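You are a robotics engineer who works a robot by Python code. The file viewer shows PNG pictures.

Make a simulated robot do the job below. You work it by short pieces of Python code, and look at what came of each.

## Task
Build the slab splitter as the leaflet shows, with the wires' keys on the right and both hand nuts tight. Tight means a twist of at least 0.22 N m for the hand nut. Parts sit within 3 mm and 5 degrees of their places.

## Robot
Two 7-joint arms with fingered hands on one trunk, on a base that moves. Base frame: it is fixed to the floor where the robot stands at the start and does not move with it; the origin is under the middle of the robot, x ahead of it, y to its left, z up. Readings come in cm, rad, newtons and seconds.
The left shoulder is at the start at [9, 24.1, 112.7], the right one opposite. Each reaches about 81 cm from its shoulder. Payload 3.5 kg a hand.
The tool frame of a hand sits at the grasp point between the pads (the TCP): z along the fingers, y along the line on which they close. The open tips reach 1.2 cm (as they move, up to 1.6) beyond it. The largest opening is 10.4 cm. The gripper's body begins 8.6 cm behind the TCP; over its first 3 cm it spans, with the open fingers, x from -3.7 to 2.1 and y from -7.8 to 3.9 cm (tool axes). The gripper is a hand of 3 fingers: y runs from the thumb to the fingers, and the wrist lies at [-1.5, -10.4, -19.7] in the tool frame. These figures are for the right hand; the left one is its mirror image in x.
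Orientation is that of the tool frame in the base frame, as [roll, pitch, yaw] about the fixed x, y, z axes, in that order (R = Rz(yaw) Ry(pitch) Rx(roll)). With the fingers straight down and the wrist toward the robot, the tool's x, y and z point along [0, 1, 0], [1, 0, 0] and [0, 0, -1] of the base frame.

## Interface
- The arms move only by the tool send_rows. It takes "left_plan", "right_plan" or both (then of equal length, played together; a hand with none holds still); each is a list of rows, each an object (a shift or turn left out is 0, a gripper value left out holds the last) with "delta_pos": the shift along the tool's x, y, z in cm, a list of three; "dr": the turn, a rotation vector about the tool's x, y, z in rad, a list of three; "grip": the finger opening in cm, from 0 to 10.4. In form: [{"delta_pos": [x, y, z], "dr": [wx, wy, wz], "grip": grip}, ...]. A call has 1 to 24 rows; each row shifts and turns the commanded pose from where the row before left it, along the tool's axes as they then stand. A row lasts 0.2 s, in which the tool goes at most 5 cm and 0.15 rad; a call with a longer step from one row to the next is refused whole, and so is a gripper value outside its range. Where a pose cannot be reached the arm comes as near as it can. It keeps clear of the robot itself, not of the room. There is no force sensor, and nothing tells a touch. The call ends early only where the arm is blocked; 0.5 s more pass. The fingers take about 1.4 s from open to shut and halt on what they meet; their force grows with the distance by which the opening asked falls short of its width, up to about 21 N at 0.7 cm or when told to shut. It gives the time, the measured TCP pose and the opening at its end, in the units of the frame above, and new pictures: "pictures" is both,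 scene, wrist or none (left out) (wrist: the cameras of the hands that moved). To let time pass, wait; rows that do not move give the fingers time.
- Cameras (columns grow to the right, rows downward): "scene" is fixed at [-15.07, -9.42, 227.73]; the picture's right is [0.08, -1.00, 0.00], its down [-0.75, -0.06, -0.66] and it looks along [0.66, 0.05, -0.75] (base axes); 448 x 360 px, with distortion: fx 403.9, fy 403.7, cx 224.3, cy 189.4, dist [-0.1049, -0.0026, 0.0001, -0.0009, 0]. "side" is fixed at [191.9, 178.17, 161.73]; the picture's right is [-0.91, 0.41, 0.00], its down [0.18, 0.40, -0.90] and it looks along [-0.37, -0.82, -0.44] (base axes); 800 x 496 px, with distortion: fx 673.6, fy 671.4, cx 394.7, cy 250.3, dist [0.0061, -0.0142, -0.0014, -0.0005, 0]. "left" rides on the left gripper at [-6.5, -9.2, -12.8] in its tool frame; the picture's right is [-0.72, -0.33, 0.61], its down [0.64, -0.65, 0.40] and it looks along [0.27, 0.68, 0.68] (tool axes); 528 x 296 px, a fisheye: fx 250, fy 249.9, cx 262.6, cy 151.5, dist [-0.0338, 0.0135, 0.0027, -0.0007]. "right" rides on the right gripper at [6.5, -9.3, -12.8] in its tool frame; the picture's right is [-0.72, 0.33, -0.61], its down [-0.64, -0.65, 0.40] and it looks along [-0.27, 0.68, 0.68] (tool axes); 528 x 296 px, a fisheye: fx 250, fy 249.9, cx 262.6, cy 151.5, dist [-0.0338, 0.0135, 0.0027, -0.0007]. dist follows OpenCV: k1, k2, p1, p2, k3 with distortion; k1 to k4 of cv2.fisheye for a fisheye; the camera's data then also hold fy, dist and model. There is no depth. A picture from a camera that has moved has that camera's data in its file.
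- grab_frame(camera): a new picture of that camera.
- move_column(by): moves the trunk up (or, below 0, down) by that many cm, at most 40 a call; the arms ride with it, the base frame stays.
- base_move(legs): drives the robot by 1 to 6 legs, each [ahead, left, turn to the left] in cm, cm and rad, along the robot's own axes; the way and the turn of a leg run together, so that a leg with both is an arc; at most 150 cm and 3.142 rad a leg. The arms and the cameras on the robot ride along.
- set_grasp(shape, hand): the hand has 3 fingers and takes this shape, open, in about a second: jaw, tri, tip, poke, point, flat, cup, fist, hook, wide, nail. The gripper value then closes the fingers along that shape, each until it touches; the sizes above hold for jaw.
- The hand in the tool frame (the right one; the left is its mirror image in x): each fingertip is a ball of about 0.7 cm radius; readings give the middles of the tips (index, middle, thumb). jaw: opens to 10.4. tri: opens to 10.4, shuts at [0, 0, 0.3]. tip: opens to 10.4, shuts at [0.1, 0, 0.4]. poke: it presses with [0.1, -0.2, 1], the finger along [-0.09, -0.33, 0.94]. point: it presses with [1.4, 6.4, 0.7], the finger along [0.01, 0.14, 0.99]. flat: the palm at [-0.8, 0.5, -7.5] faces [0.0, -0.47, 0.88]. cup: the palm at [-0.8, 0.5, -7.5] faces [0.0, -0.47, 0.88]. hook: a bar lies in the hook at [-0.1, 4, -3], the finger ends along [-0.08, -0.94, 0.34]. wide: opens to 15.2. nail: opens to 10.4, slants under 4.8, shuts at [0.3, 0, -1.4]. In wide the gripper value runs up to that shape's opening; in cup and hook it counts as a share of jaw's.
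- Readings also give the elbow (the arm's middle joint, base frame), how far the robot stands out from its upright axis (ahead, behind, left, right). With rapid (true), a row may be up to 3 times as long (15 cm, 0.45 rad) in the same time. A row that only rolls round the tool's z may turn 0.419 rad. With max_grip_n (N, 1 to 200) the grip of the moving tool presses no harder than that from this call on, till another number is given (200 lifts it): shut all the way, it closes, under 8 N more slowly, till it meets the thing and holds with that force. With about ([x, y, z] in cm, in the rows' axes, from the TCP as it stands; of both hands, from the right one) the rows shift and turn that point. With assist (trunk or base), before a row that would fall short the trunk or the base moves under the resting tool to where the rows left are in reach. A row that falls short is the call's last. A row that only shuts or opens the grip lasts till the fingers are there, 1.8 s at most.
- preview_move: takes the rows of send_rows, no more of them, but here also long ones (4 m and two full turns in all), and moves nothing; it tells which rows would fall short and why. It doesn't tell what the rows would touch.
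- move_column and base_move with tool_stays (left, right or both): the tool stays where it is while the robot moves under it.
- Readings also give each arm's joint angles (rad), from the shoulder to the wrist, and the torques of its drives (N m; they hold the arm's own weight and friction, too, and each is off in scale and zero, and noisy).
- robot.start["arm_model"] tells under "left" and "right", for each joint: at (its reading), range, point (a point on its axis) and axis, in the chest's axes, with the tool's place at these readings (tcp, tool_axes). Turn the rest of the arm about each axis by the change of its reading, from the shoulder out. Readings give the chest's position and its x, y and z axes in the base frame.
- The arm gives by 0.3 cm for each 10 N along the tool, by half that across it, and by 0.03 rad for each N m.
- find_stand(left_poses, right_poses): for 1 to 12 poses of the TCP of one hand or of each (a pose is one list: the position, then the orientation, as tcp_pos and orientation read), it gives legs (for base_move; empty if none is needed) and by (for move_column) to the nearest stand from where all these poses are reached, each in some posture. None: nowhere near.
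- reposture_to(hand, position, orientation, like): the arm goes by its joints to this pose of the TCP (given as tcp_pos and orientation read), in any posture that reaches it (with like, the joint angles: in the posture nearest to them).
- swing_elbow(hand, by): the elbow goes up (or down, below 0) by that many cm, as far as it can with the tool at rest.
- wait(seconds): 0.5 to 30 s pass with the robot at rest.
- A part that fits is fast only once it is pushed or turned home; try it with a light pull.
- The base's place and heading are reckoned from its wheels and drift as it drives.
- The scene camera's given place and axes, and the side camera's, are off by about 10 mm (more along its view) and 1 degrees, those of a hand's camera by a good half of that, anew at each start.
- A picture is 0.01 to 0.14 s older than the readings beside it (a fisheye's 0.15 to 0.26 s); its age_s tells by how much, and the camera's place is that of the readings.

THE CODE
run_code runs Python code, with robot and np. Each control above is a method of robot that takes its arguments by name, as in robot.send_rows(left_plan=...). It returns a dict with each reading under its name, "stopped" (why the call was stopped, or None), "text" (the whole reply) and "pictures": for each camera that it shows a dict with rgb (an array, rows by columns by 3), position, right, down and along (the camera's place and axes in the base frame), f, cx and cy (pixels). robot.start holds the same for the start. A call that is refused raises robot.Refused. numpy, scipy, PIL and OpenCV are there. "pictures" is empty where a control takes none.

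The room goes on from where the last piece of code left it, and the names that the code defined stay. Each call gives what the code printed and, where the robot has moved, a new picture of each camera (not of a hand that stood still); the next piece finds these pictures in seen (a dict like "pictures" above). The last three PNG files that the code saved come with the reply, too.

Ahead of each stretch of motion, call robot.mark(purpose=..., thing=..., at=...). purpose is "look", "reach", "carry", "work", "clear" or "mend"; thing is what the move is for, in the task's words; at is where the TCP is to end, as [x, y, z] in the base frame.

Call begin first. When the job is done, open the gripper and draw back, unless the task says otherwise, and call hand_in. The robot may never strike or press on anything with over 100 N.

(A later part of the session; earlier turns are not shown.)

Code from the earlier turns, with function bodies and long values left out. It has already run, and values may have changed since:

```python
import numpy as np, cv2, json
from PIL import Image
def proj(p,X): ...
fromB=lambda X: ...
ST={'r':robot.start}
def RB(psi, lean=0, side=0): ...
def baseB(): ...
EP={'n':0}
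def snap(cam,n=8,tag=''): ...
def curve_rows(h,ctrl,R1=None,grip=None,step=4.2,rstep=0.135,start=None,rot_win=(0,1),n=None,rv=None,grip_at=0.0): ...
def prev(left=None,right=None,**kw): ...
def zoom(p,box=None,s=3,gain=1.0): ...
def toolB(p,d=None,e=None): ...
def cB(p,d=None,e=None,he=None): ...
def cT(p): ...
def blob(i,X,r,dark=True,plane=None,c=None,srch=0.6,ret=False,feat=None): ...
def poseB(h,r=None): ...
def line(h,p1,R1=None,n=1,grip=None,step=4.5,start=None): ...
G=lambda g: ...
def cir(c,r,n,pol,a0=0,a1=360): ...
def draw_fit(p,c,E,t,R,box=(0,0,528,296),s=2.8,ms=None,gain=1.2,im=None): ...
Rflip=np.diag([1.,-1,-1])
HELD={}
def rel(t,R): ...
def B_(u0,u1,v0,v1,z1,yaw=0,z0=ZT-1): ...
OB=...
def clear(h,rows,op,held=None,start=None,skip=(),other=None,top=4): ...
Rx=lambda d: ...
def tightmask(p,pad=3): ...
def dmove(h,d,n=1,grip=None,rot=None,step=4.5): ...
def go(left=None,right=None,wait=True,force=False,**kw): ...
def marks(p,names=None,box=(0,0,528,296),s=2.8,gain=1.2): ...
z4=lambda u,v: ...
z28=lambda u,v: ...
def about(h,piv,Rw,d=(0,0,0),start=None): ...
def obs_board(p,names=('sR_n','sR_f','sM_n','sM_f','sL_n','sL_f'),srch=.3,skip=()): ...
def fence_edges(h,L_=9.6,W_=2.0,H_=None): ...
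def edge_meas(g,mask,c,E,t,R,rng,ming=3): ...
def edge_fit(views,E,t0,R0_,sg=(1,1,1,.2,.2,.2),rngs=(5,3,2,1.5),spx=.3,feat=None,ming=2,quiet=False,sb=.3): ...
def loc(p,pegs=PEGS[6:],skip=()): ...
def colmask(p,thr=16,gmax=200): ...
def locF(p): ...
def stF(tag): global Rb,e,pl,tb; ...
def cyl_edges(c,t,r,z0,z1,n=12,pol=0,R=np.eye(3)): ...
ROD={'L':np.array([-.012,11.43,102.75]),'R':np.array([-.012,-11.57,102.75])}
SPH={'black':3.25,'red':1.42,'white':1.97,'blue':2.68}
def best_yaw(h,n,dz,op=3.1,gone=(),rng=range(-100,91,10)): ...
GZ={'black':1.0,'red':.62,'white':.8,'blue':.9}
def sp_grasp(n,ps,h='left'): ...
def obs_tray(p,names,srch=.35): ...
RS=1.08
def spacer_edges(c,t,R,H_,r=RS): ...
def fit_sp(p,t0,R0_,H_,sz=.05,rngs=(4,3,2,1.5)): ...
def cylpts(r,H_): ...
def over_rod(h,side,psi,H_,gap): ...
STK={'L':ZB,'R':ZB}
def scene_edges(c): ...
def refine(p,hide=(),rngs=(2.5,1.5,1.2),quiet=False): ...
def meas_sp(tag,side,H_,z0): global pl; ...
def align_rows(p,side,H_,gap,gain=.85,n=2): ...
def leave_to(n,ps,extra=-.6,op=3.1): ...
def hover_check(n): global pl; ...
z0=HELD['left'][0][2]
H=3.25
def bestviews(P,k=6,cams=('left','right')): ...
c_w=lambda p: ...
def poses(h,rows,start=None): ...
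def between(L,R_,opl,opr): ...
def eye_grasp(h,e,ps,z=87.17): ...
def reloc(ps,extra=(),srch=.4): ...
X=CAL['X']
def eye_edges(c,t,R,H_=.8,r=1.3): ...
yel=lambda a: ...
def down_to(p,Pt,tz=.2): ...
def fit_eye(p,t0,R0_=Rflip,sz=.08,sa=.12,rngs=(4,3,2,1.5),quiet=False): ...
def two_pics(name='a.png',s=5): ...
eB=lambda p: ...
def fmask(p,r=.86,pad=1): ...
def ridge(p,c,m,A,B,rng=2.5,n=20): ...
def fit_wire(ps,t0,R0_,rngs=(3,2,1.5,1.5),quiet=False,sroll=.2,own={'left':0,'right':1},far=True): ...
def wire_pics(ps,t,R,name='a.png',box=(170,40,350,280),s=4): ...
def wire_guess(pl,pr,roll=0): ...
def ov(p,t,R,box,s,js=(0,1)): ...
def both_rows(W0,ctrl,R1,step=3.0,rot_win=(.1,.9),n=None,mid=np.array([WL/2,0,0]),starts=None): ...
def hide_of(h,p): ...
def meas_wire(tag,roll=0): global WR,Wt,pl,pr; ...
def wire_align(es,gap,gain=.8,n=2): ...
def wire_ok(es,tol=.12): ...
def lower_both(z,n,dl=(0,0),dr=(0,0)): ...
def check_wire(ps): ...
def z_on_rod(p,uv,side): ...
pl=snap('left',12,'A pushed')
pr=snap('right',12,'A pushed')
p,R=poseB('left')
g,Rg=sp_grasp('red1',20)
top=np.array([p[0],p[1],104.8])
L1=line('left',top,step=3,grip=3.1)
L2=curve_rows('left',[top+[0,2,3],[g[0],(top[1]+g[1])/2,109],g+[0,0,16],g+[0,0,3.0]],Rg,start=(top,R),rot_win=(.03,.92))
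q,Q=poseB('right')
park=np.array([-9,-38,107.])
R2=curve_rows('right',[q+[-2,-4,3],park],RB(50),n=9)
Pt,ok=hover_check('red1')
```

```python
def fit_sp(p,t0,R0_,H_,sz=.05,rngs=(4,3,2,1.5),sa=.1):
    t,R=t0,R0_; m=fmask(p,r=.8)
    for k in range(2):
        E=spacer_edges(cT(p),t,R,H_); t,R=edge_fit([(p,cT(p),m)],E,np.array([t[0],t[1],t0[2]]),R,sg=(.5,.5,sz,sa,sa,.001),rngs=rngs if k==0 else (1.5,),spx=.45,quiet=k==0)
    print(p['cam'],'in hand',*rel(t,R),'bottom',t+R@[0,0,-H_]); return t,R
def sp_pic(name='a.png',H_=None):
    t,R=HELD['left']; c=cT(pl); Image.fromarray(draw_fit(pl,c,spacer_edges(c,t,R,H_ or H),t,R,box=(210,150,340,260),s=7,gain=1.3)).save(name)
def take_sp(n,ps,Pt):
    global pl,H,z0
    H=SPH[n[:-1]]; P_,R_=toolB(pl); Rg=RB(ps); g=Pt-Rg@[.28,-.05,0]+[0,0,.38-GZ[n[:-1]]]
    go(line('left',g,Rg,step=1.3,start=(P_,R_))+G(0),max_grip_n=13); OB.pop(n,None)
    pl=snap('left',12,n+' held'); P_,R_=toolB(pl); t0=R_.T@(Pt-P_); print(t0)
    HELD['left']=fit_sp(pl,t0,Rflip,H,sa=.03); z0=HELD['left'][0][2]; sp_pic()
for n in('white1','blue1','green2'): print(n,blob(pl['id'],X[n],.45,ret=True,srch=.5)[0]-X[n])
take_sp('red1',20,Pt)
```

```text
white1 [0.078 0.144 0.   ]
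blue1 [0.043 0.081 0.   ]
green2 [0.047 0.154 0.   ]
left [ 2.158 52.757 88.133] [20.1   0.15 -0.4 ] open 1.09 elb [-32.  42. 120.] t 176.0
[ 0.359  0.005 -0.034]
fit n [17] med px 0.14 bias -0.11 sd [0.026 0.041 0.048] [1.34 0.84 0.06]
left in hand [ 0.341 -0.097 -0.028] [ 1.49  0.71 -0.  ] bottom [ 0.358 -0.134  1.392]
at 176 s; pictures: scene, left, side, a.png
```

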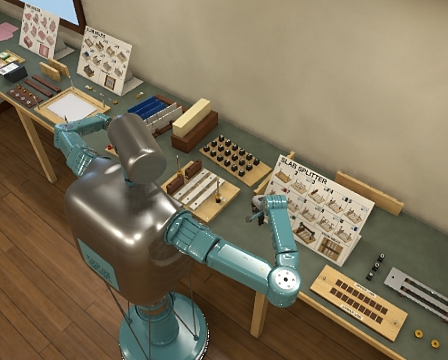

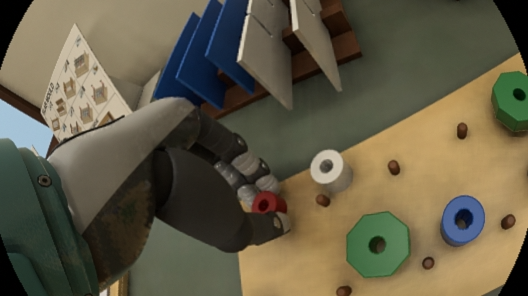

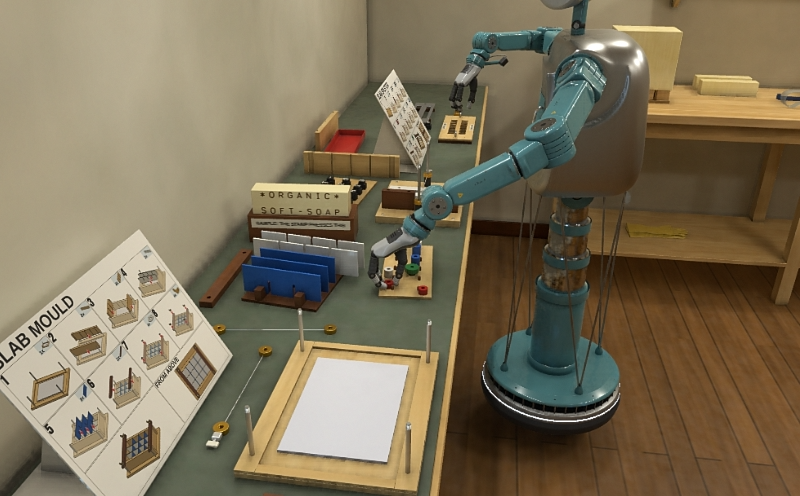

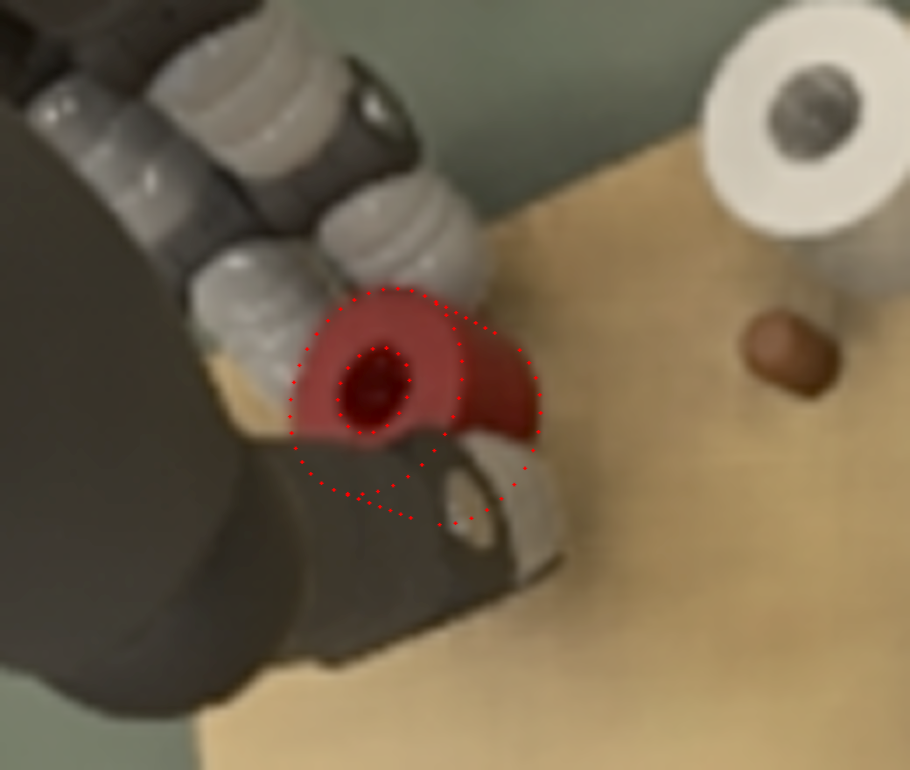

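```python
def fit_sp(p,t0,R0_,H_,sz=.05,rngs=(4,3,2,1.5),sa=.08):
    t,R=t0,R0_; m=tightmask(p,1)
    for k in range(2):
        E=spacer_edges(cT(p),t,R,H_); t,R=edge_fit([(p,cT(p),m)],E,np.array([t[0],t[1],t0[2]]),R,sg=(.5,.5,sz,sa,sa,.001),rngs=rngs if k==0 else (1.5,),spx=.45,quiet=k==0)
    print(p['cam'],'in hand',*rel(t,R),'bottom',t+R@[0,0,-H_]); return t,R
HELD['left']=fit_sp(pl,HELD['left'][0],Rflip,H,sa=.02); z0=HELD['left'][0][2]
def carry_sp(side,ps,thing):
    pT,RT=over_rod('left',side,ps,H,.7); p,R=poseB('left')
    if side=='R': ctrl=[p+[0,0,20],[p[0],p[1]-15,112],[pT[0]-3,11,110.5],pT+[0,5,4],pT]
    else: ctrl=[p+[0,0,18],[p[0],(p[1]+pT[1])/2,110],pT+[0,6,3.5],pT]
    rows=curve_rows('left',ctrl,RT,rot_win=(.1,.9)); c_=clear('left',rows[:-1],1.2,held=(cylpts(RS,H),HELD['left']),skip=('tray','table')); print(len(rows),c_,min(between(rows,[],1.2,3.3)))
    assert c_[0][1][0]>.5
    robot.mark(purpose='carry',thing=thing,at=list(fromB(np.array([pT[0],pT[1],max(96.5,STK[side]+H+z0)])))); go(rows)
    e,o=meas_sp(thing+' over '+side,side,H,z0); sp_pic(); return e
e=carry_sp('R',-20,'red spacer')
```

```text
fit n [44] med px 0.19 bias 0.15 sd [0.023 0.036 0.046] [0.89 0.65 0.06]
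left in hand [ 0.321 -0.059 -0.02 ] [ 1.35  1.13 -0.  ] bottom [ 0.349 -0.093  1.4  ]
19 [('tp0', (0.3, 0, 25)), ('tp2', (2.53, 0, 2)), ('white1', (3.18, 0, 2)), ('divid', (3.23, 0, 5))] 18.2
Traceback (most recent call last):
  File "code112", line 15, in <module>
    e=carry_sp('R',-20,'red spacer')
  File "code112", line 12, in carry_sp
    assert c_[0][1][0]>.5
           ^^^^^^^^^^^^^^
AssertionError
at 176 s; pictures: none, as the robot has not moved
```

```python
def carry_sp(side,ps,thing):
    pT,RT=over_rod('left',side,ps,H,.7); p,R=poseB('left'); p1=p+[0,0,3]
    if side=='R': ctrl=[p+[0,0,20],[p[0],p[1]-15,112],[pT[0]-3,11,110.5],pT+[0,5,4],pT]
    else: ctrl=[p+[0,0,19],[p[0],(p[1]+pT[1])/2,110],pT+[0,6,3.5],pT]
    rows=curve_rows('left',ctrl,RT,rot_win=(.05,.9),start=(p1,R)); c_=clear('left',rows[:-1],1.2,held=(cylpts(RS,H),HELD['left']),skip=('tray','table'),start=(p1,R)); rows=line('left',p1)+rows; print(len(rows),c_,min(between(rows,[],1.2,3.3)))
    assert c_[0][1][0]>1
    robot.mark(purpose='carry',thing=thing,at=list(fromB(np.array([pT[0],pT[1],max(96.5,STK[side]+H+z0)])))); go(rows)
    e,o=meas_sp(thing+' over '+side,side,H,z0); sp_pic(); return e
e=carry_sp('R',-20,'red spacer')
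```

```text
19 [('tp0', (3.31, 0, 23)), ('rodR', (3.37, 16, 0)), ('divid', (3.49, 0, 5)), ('white1', (4.08, 0, 31))] 18.2
left [ -0.04  -11.774 104.512] [-20.04   1.08  -1.17] open 0.99 elb [-13.  21. 117.] t 180.9
fit n [43] med px 0.16 bias 0.07 sd [0.027 0.042 0.054] [1.33 0.77 0.06]
left in hand [0.294 0.118 0.01 ] [ 4.28  1.07 -0.03] bottom [0.321 0.012 1.426]
 refine 104 n 99 med 0.13 [-0.043 -0.125  0.007 -0.001  0.     0.002] sd [0.041 0.017 0.04 ]
bottom - rod tip [ 0.077 -0.056  0.347] axis [ 0.054 -0.016  0.998]
at 181 s; pictures: scene, left, side, a.png
```

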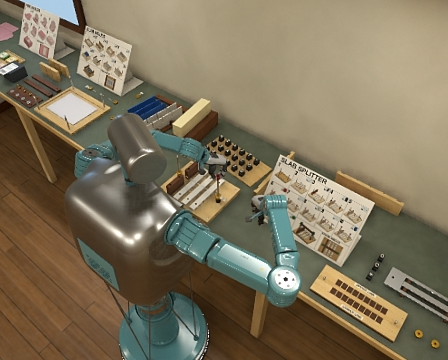

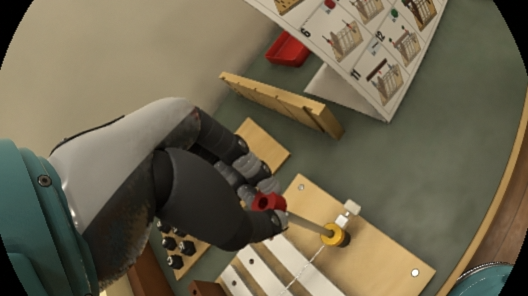

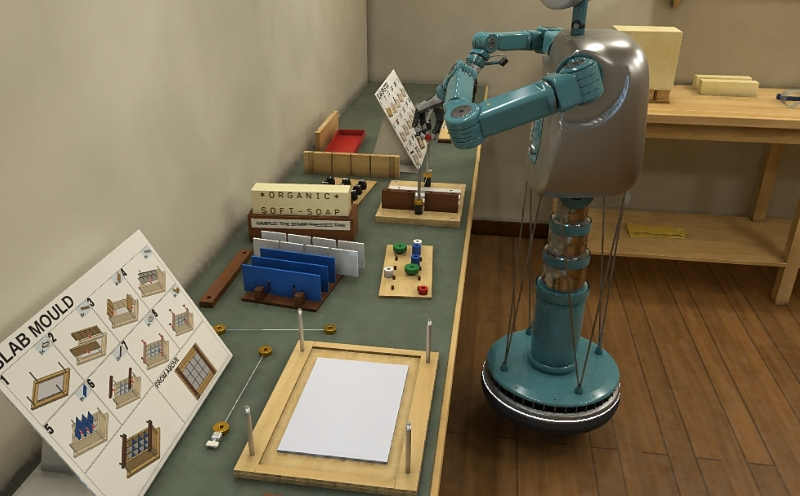

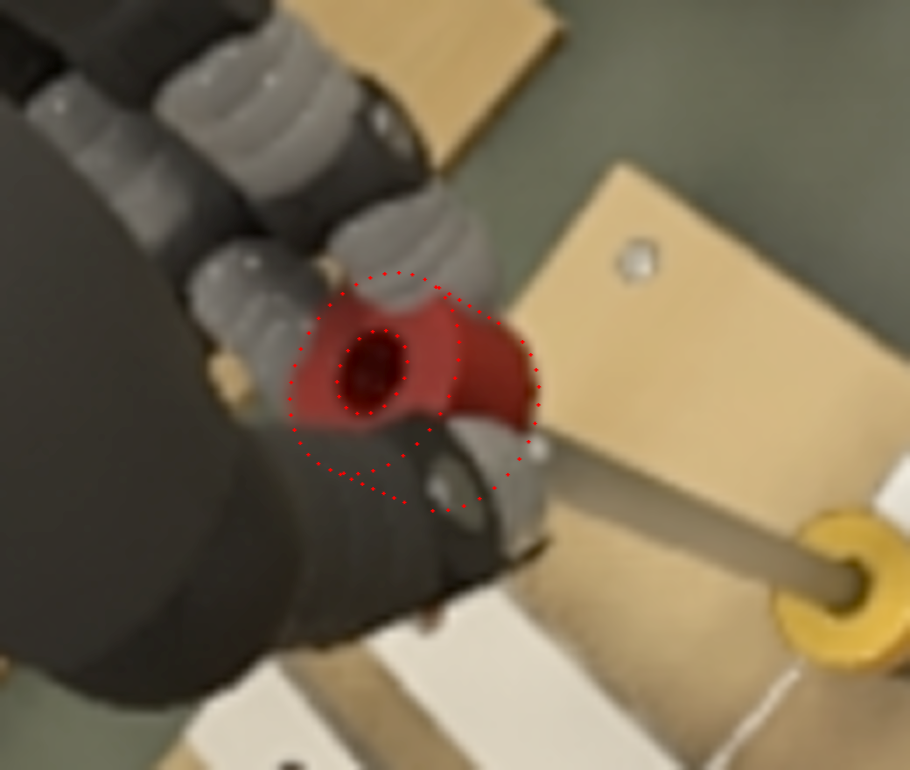

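```python
go(align_rows(pl,'R',H,.2,gain=.6))
e,o=meas_sp('red1 near','R',H,z0)
if np.linalg.norm(e[:2])<.14:
    go(dmove('left',[0,0,-1.4],n=3)); e,o=meas_sp('red1 in','R',H,z0)
sp_pic()
```

```text
left [ -0.243 -11.71  104.409] [-20.05   4.29  -1.11] open 1.0 elb [-13.  21. 116.] t 182.1
fit n [43] med px 0.18 bias 0.03 sd [0.027 0.042 0.054] [1.31 0.79 0.06]
left in hand [ 0.307  0.117 -0.011] [3.48 2.59 0.03] bottom [0.371 0.031 1.405]
 refine 105 n 96 med 0.11 [-0.064 -0.054 -0.024 -0.001  0.001  0.001] sd [0.042 0.016 0.04 ]
bottom - rod tip [-0.045  0.053  0.249] axis [-0.021 -0.019  1.   ]
left [ -0.164 -11.682 102.896] [-20.06   4.32  -1.16] open 1.0 elb [-13.  21. 115.] t 183.7
fit n [41] med px 0.17 bias -0.28 sd [0.027 0.042 0.054] [1.43 0.79 0.06]
left in hand [0.341 0.131 0.007] [3.92 2.73 0.02] bottom [0.409 0.034 1.422]
 refine 106 n 90 med 0.14 [-0.037 -0.124 -0.007 -0.001  0.     0.001] sd [0.042 0.016 0.039]
bottom - rod tip [ 0.082  0.054 -1.304] axis [-0.015 -0.023  1.   ]
at 184 s; pictures: scene, left, side, a.png
```

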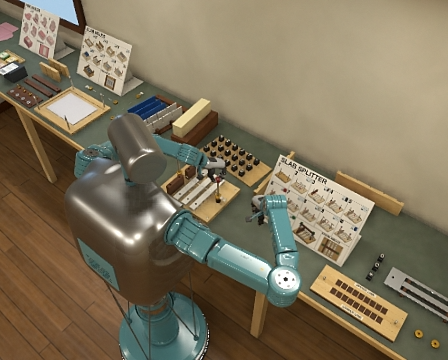

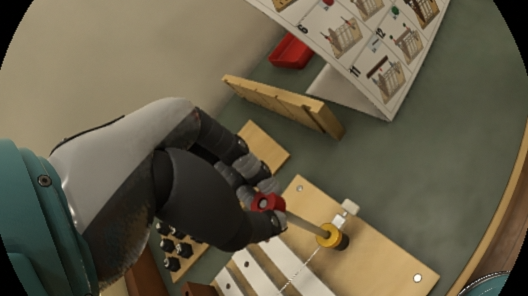

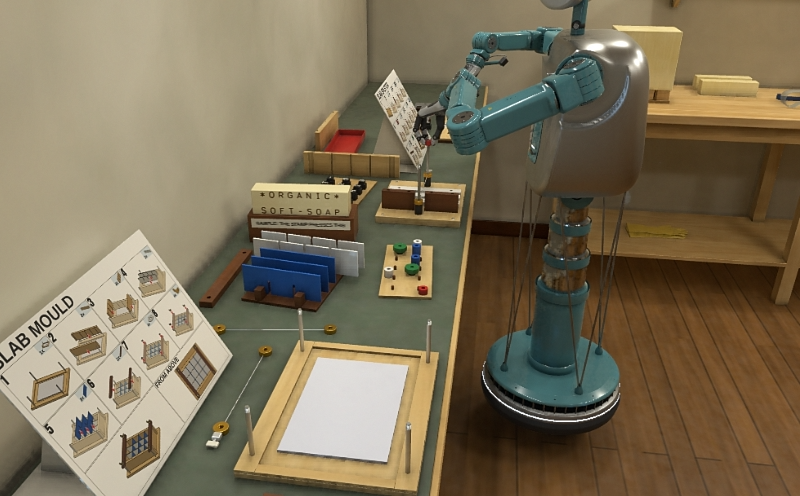

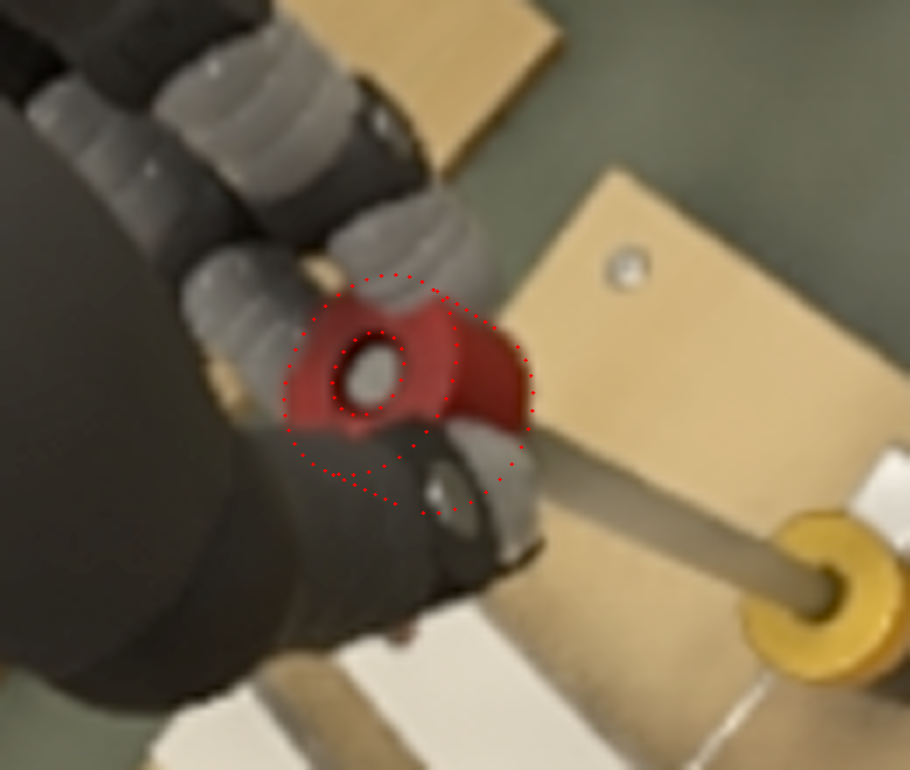

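```python
def put_and_next(side,nxt,ps,thing,zrel=None,op=3.1):
    p,R=poseB('left'); zrel=zrel or max(96.6,STK[side]+H+z0+.05); p1=np.array([p[0],p[1],zrel]); top=np.array([p[0],p[1],104.7])
    go(line('left',p1,step=2.4),wait=False); STK[side]+=H
    robot.mark(purpose='clear',thing=thing,at=list(fromB(top))); q,Q=poseB('left')
    go(G(op)+line('left',[q[0],q[1],104.7],step=3.6),wait=nxt is None)
    if nxt:
        g,Rg=sp_grasp(nxt,ps); g=g+[.07,.14,0]*np.array(EP['n']==5); top,R=poseB('left')
        rows=curve_rows('left',[top+[0,2,4],[g[0],(top[1]+g[1])/2,110],g+[0,0,16],g+[0,0,3]],Rg,rot_win=(.05,.9)); c_=clear('left',rows,op); print(len(rows),c_); assert c_[0][1][0]>.9
        robot.mark(purpose='reach',thing=nxt[:-1]+' spacer',at=list(fromB(g))); go(rows)
        Pt,ok=hover_check(nxt); Image.fromarray(zoom(pl,None,2.4,1.2)).save('a.png'); return Pt,ok
Pt,ok=put_and_next('R','red2',35,'red spacer'); print(ok)
pr=snap('right',12,'red R done'); Image.fromarray(zoom(pr,(160,10,280,110),8,1.2)).save('b.png')
```

```text
left [ -0.133 -11.726  96.606] [-20.06   4.27  -1.13] open 1.01 elb [-15.  22. 113.] t 184.8
left [ -0.159 -11.743 104.842] [-20.07   4.33  -1.19] open 3.05 elb [-13.  21. 116.] t 187.0
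18 [('red2', (1.92, 17, 2)), ('rodR', (2.01, 0, 0)), ('tp1', (2.65, 17, 0)), ('tray', (3.07, 17, 0))]
left [-5.665 54.766 91.016] [35.11  0.26  0.13] open 3.05 elb [-38.  44. 126.] t 191.7
hole [0.039 0.069 0.   ] 0.40737203 67.09096
True
at 192 s; pictures: scene, left, side, a.png, b.png
```

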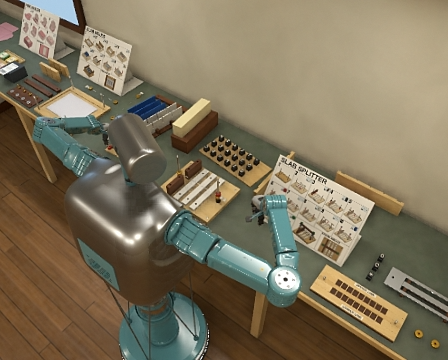

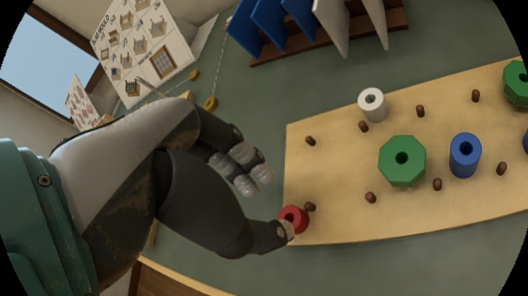

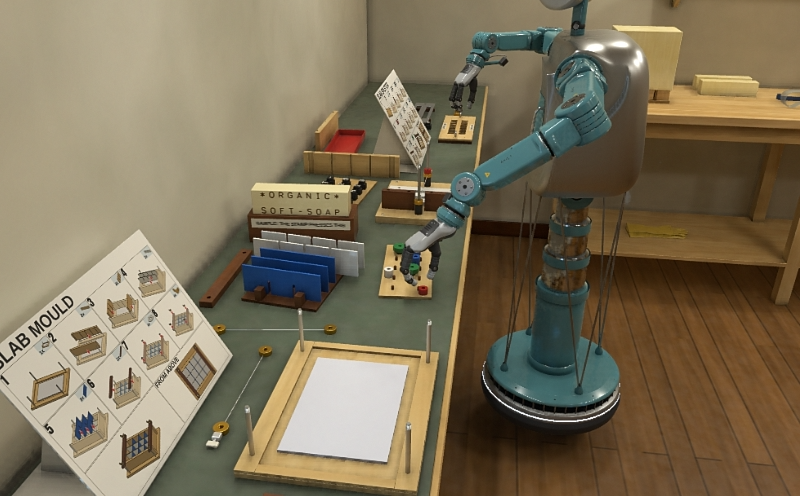

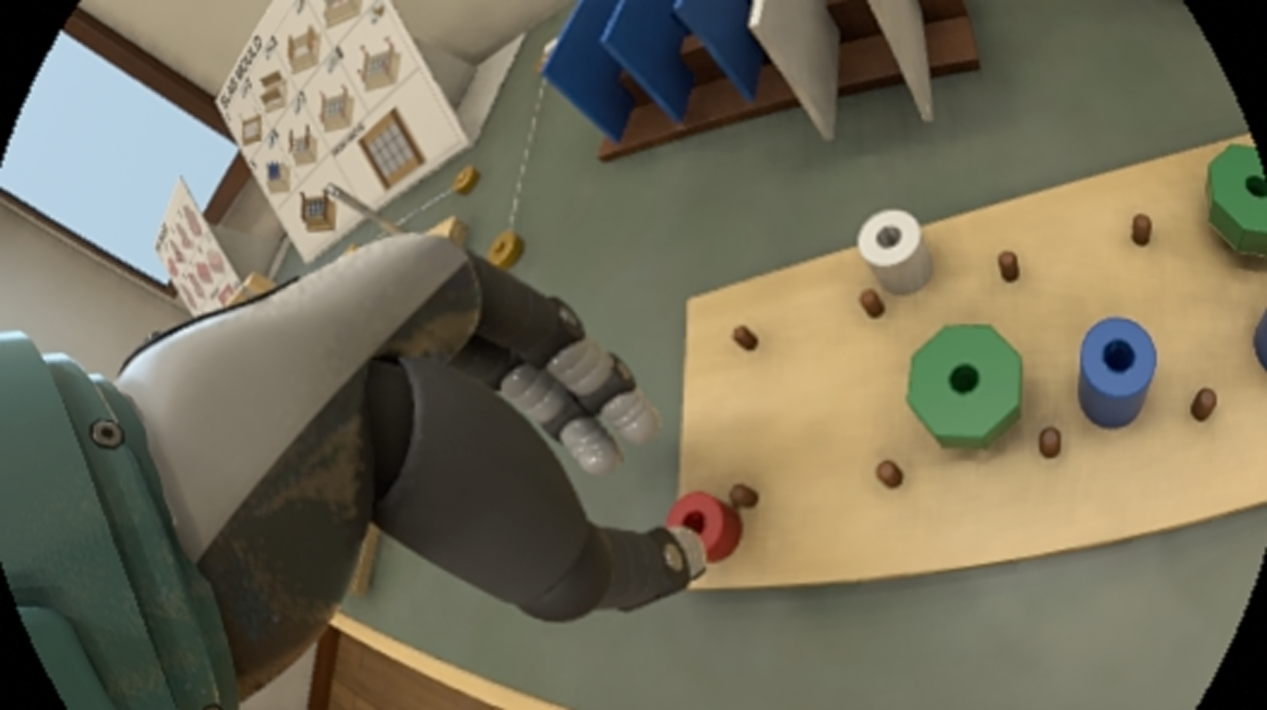

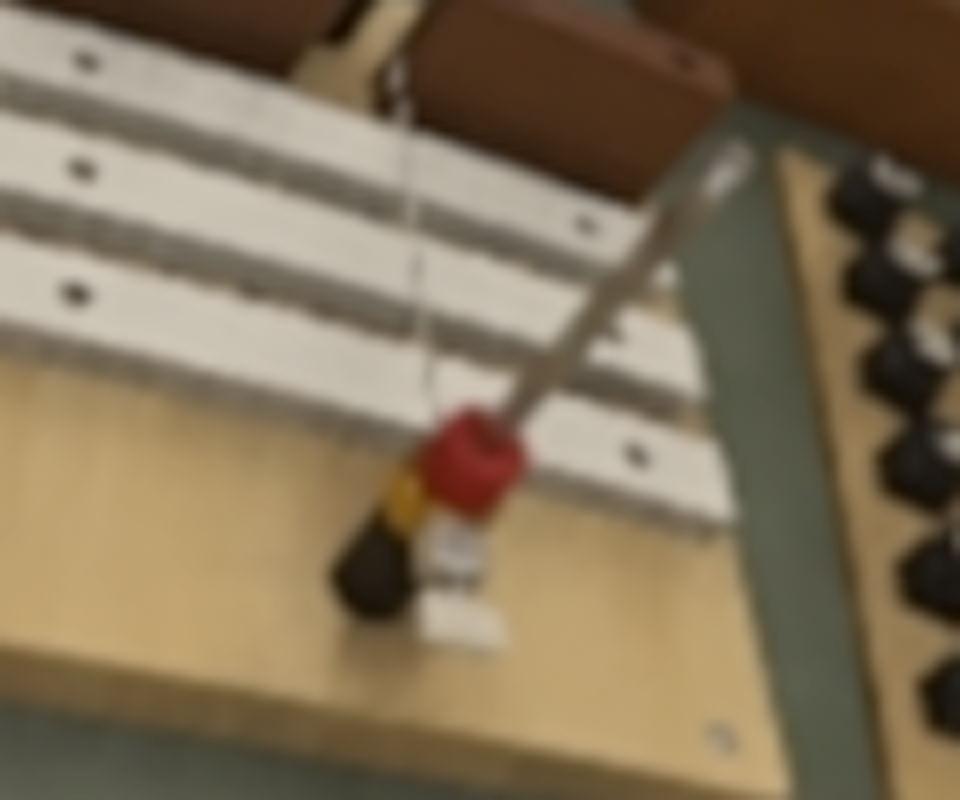

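```python
def stack_view(p,side,items,s=12,w=30,hh=None):
    c=cB(p); u=proj(c,[[*ROD[side][:2],96]])[0]; hh=hh or w; box=(int(max(u[0]-w,0)),int(max(u[1]-hh,0)),int(u[0]+w),int(u[1]+hh)); im=zoom(p,box,s,1.3)
    for zt,H_,r in items:
        t=np.array([*ROD[side][:2],zt]); d=c['position']-t; a0=np.degrees(np.arctan2(d[1],d[0])); E=cir([0,0,0],r,30,0)+cir([0,0,-H_],r,14,0,a0-90,a0+100)
        for a in proj(c,t+np.array([e[0] for e in E])): cv2.circle(im,tuple((((a-box[:2]+.5)*s-.5)*16).astype(int).tolist()),22,(0,255,255),-1,cv2.LINE_AA,4)
    return im
ps_=snap('side',16,'side')
its=[(91.39,3.25,RS),(92.2,.8,1.3),(93.62,1.42,RS)]
a,b=stack_view(pr,'R',its,w=36),stack_view(ps_,'R',its,w=36)
Image.fromarray(np.hstack([a,b])).save('a.png')
```

```text
at 192 s; pictures: a.png
```

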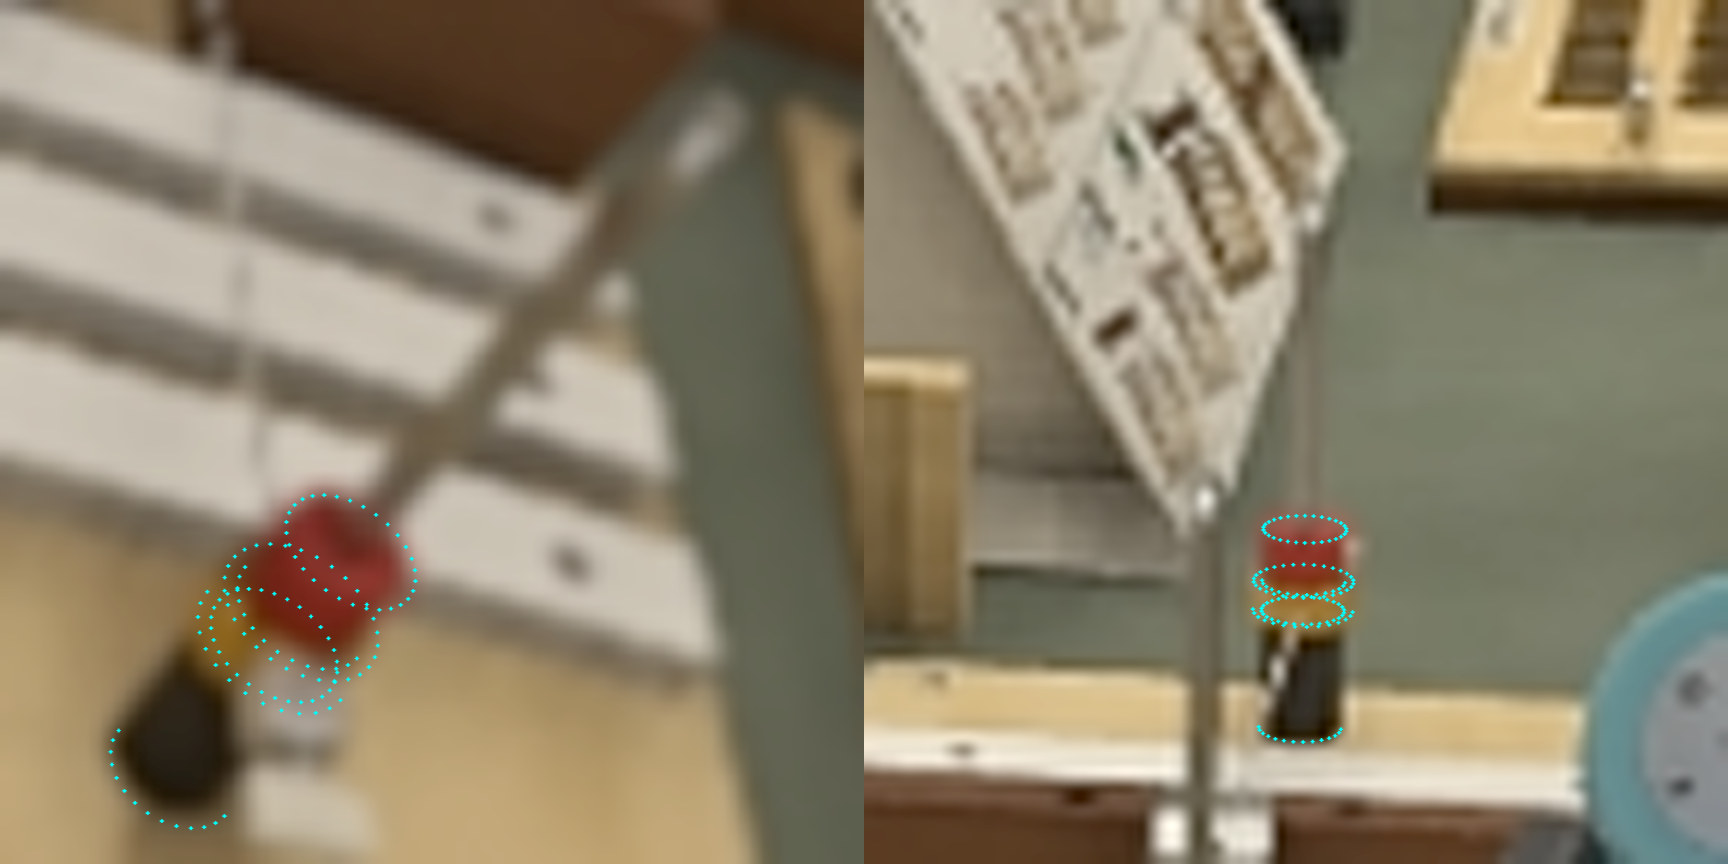

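```python
take_sp('red2',35,Pt); HELD['left']=fit_sp(pl,HELD['left'][0],Rflip,H,sa=.02); z0=HELD['left'][0][2]
t=HELD['left'][0]; assert abs(t[0]-.3)<.3 and abs(t[1])<.35 and .9<ST['r']['left_opening']<1.6
HELD['left']=(t+[0,.15,0],HELD['left'][1]@Rx(1))
e=carry_sp('L',-5,'red spacer')
```

```text
left [-5.979 54.245 88.053] [35.09  0.2  -0.01] open 1.41 elb [-37.  44. 124.] t 193.9
[ 0.41   0.105 -0.055]
fit n [46] med px 0.16 bias 0.07 sd [0.023 0.034 0.046] [0.98 0.69 0.06]
left in hand [ 0.294 -0.157 -0.045] [-1.46  0.09  0.  ] bottom [ 0.297 -0.121  1.374]
fit n [46] med px 0.19 bias 0.09 sd [0.023 0.034 0.045] [0.82 0.62 0.06]
left in hand [ 0.293 -0.145 -0.041] [-1.45  0.08  0.  ] bottom [ 0.295 -0.109  1.379]
14 [('rodL', (3.17, 11, 31)), ('tp1', (3.19, 0, 31)), ('tp3', (5.77, 0, 31)), ('tp0', (6.0, 0, 0))] 37.8
left [ -0.233  11.376 104.669] [-5.47 -0.47 -0.51] open 1.06 elb [-24.  38. 119.] t 197.7
fit n [39] med px 0.23 bias 0.14 sd [0.028 0.043 0.055] [1.29 0.91 0.06]
left in hand [ 0.278  0.121 -0.005] [ 4.34 -1.04  0.03] bottom [0.253 0.013 1.411]
 refine 111 n 269 med 0.18 [ 0.011 -0.145  0.025  0.     0.001 -0.   ] sd [0.019 0.015 0.028]
bottom - rod tip [-0.256  0.029  0.502] axis [0.087 0.018 0.996]
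at 198 s; pictures: scene, left, side, a.png
```

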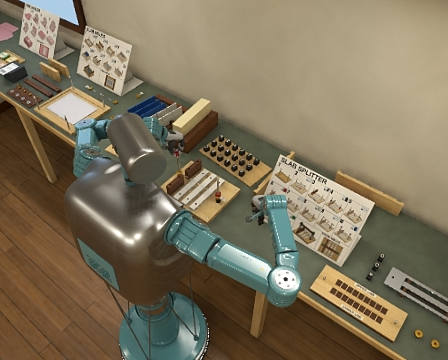

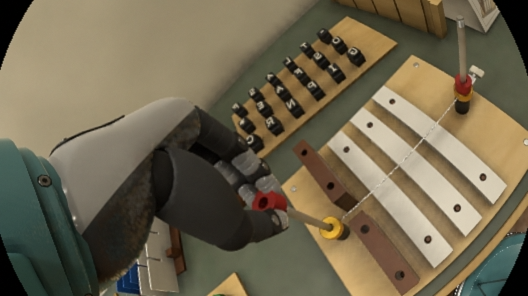

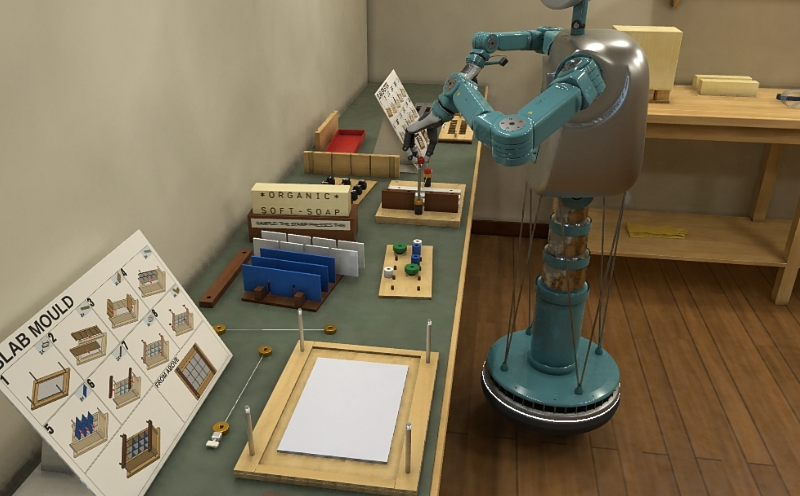

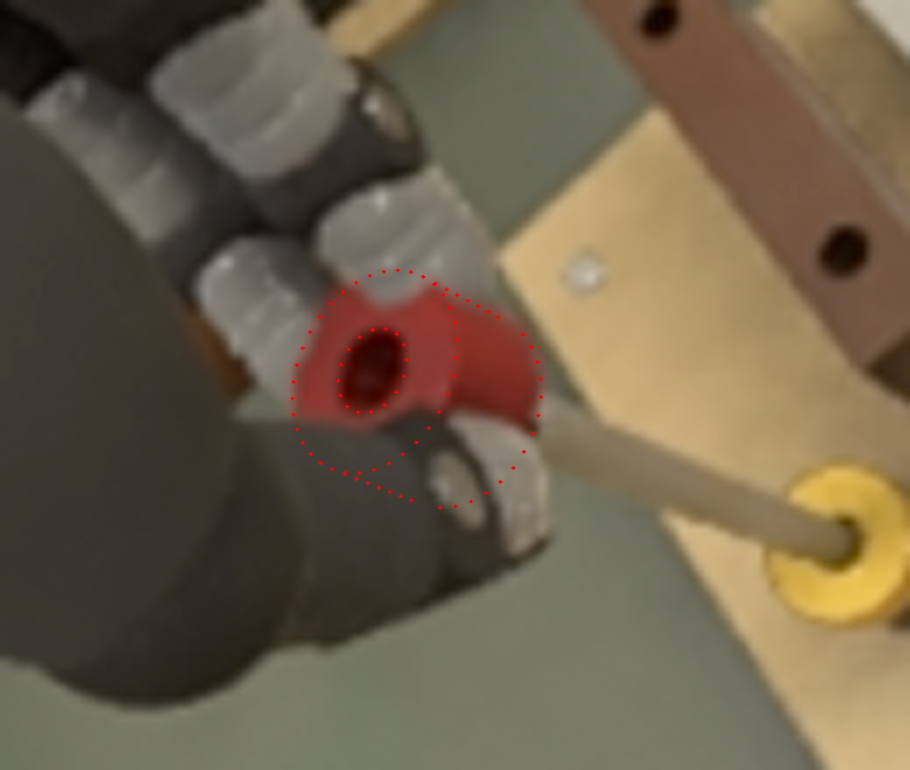

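```python
def thread_sp(side,tag):
    go(align_rows(pl,side,H,.22,gain=.75))
    e,o=meas_sp(tag+' near',side,H,z0)
    if np.linalg.norm(e[:2])>=.15:
        go(align_rows(pl,side,H,.15,gain=.55)); e,o=meas_sp(tag+' near2',side,H,z0)
    if np.linalg.norm(e[:2])<.15:
        go(dmove('left',[0,0,-1.45],n=3)); e,o=meas_sp(tag+' in',side,H,z0)
    sp_pic(); return e
e=thread_sp('L','red2')
```

```text
left [ -0.204  11.275 104.303] [-5.45  4.42  1.27] open 1.15 elb [-24.  38. 118.] t 199.0
fit n [43] med px 0.15 bias 0.10 sd [0.028 0.043 0.055] [1.25 0.78 0.06]
left in hand [ 0.311  0.126 -0.006] [2.2  0.1  0.06] bottom [0.313 0.071 1.413]
 refine 112 n 267 med 0.18 [-0.016 -0.083  0.053 -0.001  0.001 -0.001] sd [0.019 0.015 0.027]
bottom - rod tip [-0.009  0.042  0.192] axis [-0.039 -0.019  0.999]
left [ -0.148  11.274 102.937] [-5.42  4.43  1.31] open 1.15 elb [-25.  38. 118.] t 200.4
fit n [43] med px 0.17 bias -0.19 sd [0.028 0.042 0.054] [1.35 0.8  0.06]
left in hand [ 0.325  0.166 -0.014] [3.42 0.74 0.06] bottom [0.343 0.081 1.404]
 refine 113 n 259 med 0.15 [-0.064 -0.1    0.048 -0.001  0.002 -0.001] sd [0.017 0.014 0.026]
bottom - rod tip [ 0.043  0.048 -1.178] axis [-0.019 -0.033  0.999]
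at 200 s; pictures: scene, left, side, a.png
```

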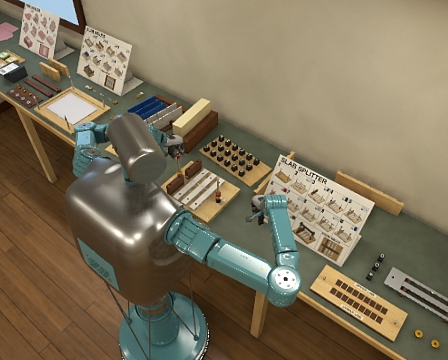

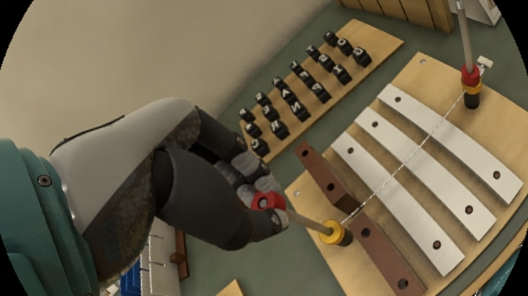

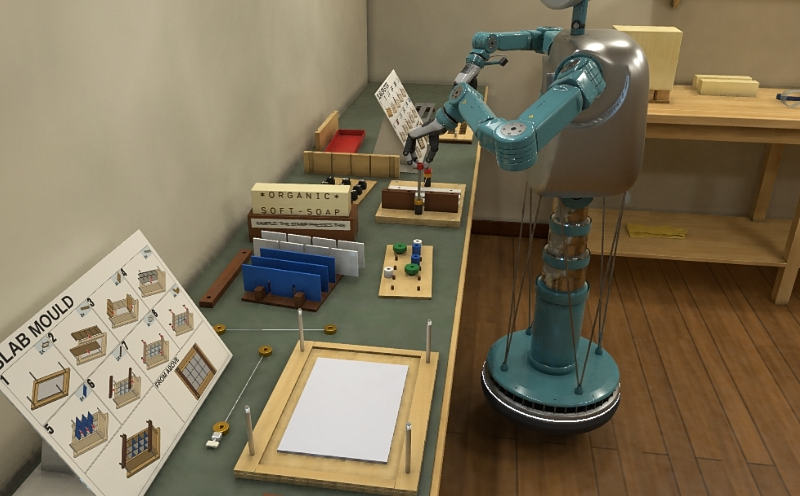

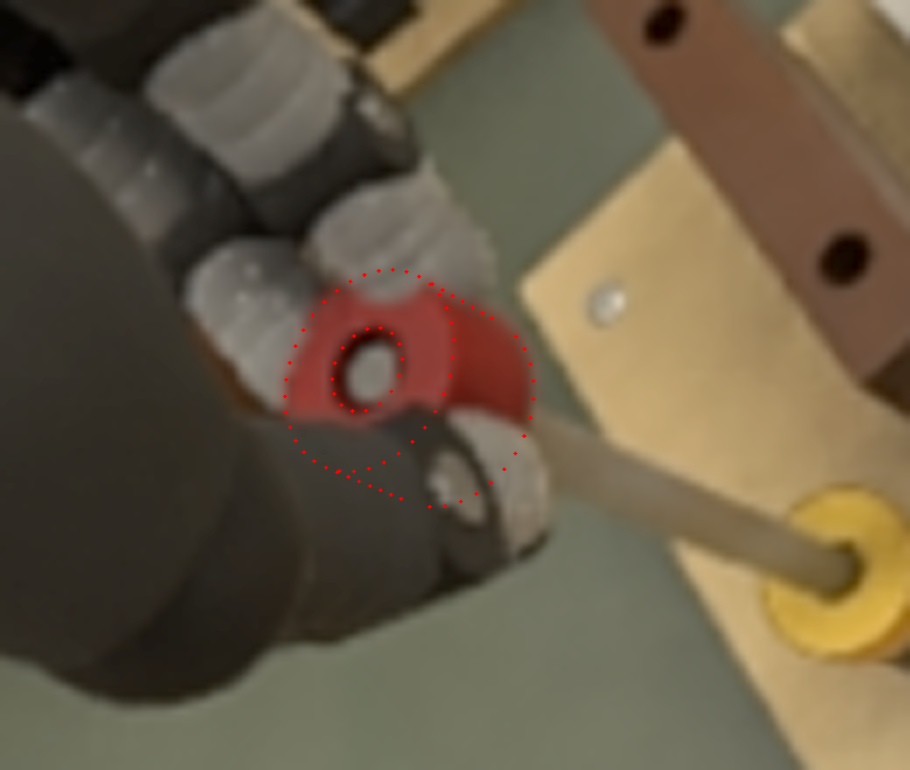

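```python
put_and_next('L',None,0,'red spacer')
pl=snap('left',12,'red L done'); refine(pl); ps_=snap('side',16,'side')
Image.fromarray(np.hstack([stack_view(pl,'L',its,w=36),stack_view(pl,'R',its,w=36)[:864]])).save('a.png')
print({k:v for k,v in ST['r'].items() if 'stand' in k or 'out' in k or 'ext' in k}); print([l for l in ST['r']['text'].split('\n')][:30])
b=baseB(); im=zoom(ps_,(400,150,800,496),3.5,1.3); c=cB(ps_)
for r_,z in((25,8),(28,8),(25,14)):
    for a in proj(c,[[b[0]+r_*np.cos(t),b[1]+r_*np.sin(t),z] for t in np.linspace(0,6.28,90)]): cv2.circle(im,tuple((((a-[400,150]+.5)*3.5-.5)*16).astype(int).tolist()),22,(255,0,0) if r_==28 else (0,255,255) if z==8 else (0,255,0),-1,cv2.LINE_AA,4)
Image.fromarray(im).save('b.png')
```

```text
left [-0.194 11.276 96.558] [-5.44  4.44  1.41] open 1.13 elb [-26.  38. 115.] t 201.5
left [ -0.214  11.229 104.743] [-5.52  4.35  1.33] open 3.25 elb [-24.  38. 118.] t 204.0
 refine 114 n 256 med 0.19 [-0.033 -0.152  0.071 -0.001  0.001 -0.001] sd [0.019 0.015 0.028]
{'text': 'time_s: 204.0\nleft_tcp_pos: [109.96, 22.76, 104.71]\nleft_orientation: [3.065, -0.023, 0.924]\nleft_opening: 3.25\nleft_shape: jaw\nleft_fingertips: [[-0.58, 2.19, 0.45], [1.12, 2.29, 0.42], [-0.05, -2.39, 0.29]]\nleft_joint angles: [1.056, 1.012, -1.03, 2.327, 0.712, -1.468, 1.07]\nleft_joint torques: [10.76, 3.74, 5.57, 0.85, -0.51, 0.2, 0.06]\nleft_elbow: [103.62, 57.95, 117.92]\nright_tcp_pos: [76.44, -14.44, 107.13]\nright_orientation: [-3.134, 0.0, 1.887]\nright_opening: 3.33\nright_shape: jaw\nright_fingertips: [[0.59, 2.42, 0.38], [-0.98, 2.3, 0.43], [0.0, -2.55, 0.34]]\nright_joint angles: [0.682, 1.508, -0.583, 2.32, 1.611, -0.984, -0.108]\nright_joint torques: [5.29, 5.85, 4.87, -0.7, 0.06, 0.85, -0.05]\nright_elbow: [39.32, -22.49, 125.33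]\ntrunk travel left (down, up): [-36.8, 38.6]\nrobot x, y, heading: [60.5, 27.93, -0.555]\nstands out: [50.7, 24.0, 55.3, 60.8]\nchest position: [62.98, 26.45, 127.29]\nchest axes: [[0.846, -0.5272, -0.0801], [0.5289, 0.8487, 0.0], [0.068, -0.0424, 0.9968]]', 'stands out': [50.7, 24.0, 55.3, 60.8]}
['time_s: 204.0', 'left_tcp_pos: [109.96, 22.76, 104.71]', 'left_orientation: [3.065, -0.023, 0.924]', 'left_opening: 3.25', 'left_shape: jaw', 'left_fingertips: [[-0.58, 2.19, 0.45], [1.12, 2.29, 0.42], [-0.05, -2.39, 0.29]]', 'left_joint angles: [1.056, 1.012, -1.03, 2.327, 0.712, -1.468, 1.07]', 'left_joint torques: [10.76, 3.74, 5.57, 0.85, -0.51, 0.2, 0.06]', 'left_elbow: [103.62, 57.95, 117.92]', 'right_tcp_pos: [76.44, -14.44, 107.13]', 'right_orientation: [-3.134, 0.0, 1.887]', 'right_opening: 3.33', 'right_shape: jaw', 'right_fingertips: [[0.59, 2.42, 0.38], [-0.98, 2.3, 0.43], [0.0, -2.55, 0.34]]', 'right_joint angles: [0.682, 1.508, -0.583, 2.32, 1.611, -0.984, -0.108]', 'right_joint torques: [5.29, 5.85, 4.87, -0.7, 0.06, 0.85, -0.05]', 'right_elbow: [39.32, -22.49, 125.33]', 'trunk travel left (down, up): [-36.8, 38.6]', 'robot x, y, heading: [60.5, 27.93, -0.555]', 'stands out: [50.7, 24.0, 55.3, 60.8]', 'chest position: [62.98, 26.45, 127.29]', 'chest axes: [[0.846, -0.5272, -0.0801], [0.5289, 0.8487, 0.0], [0.068, -0.0424, 0.9968]]']
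at 204 s; pictures: scene, left, side, a.png, b.png
```

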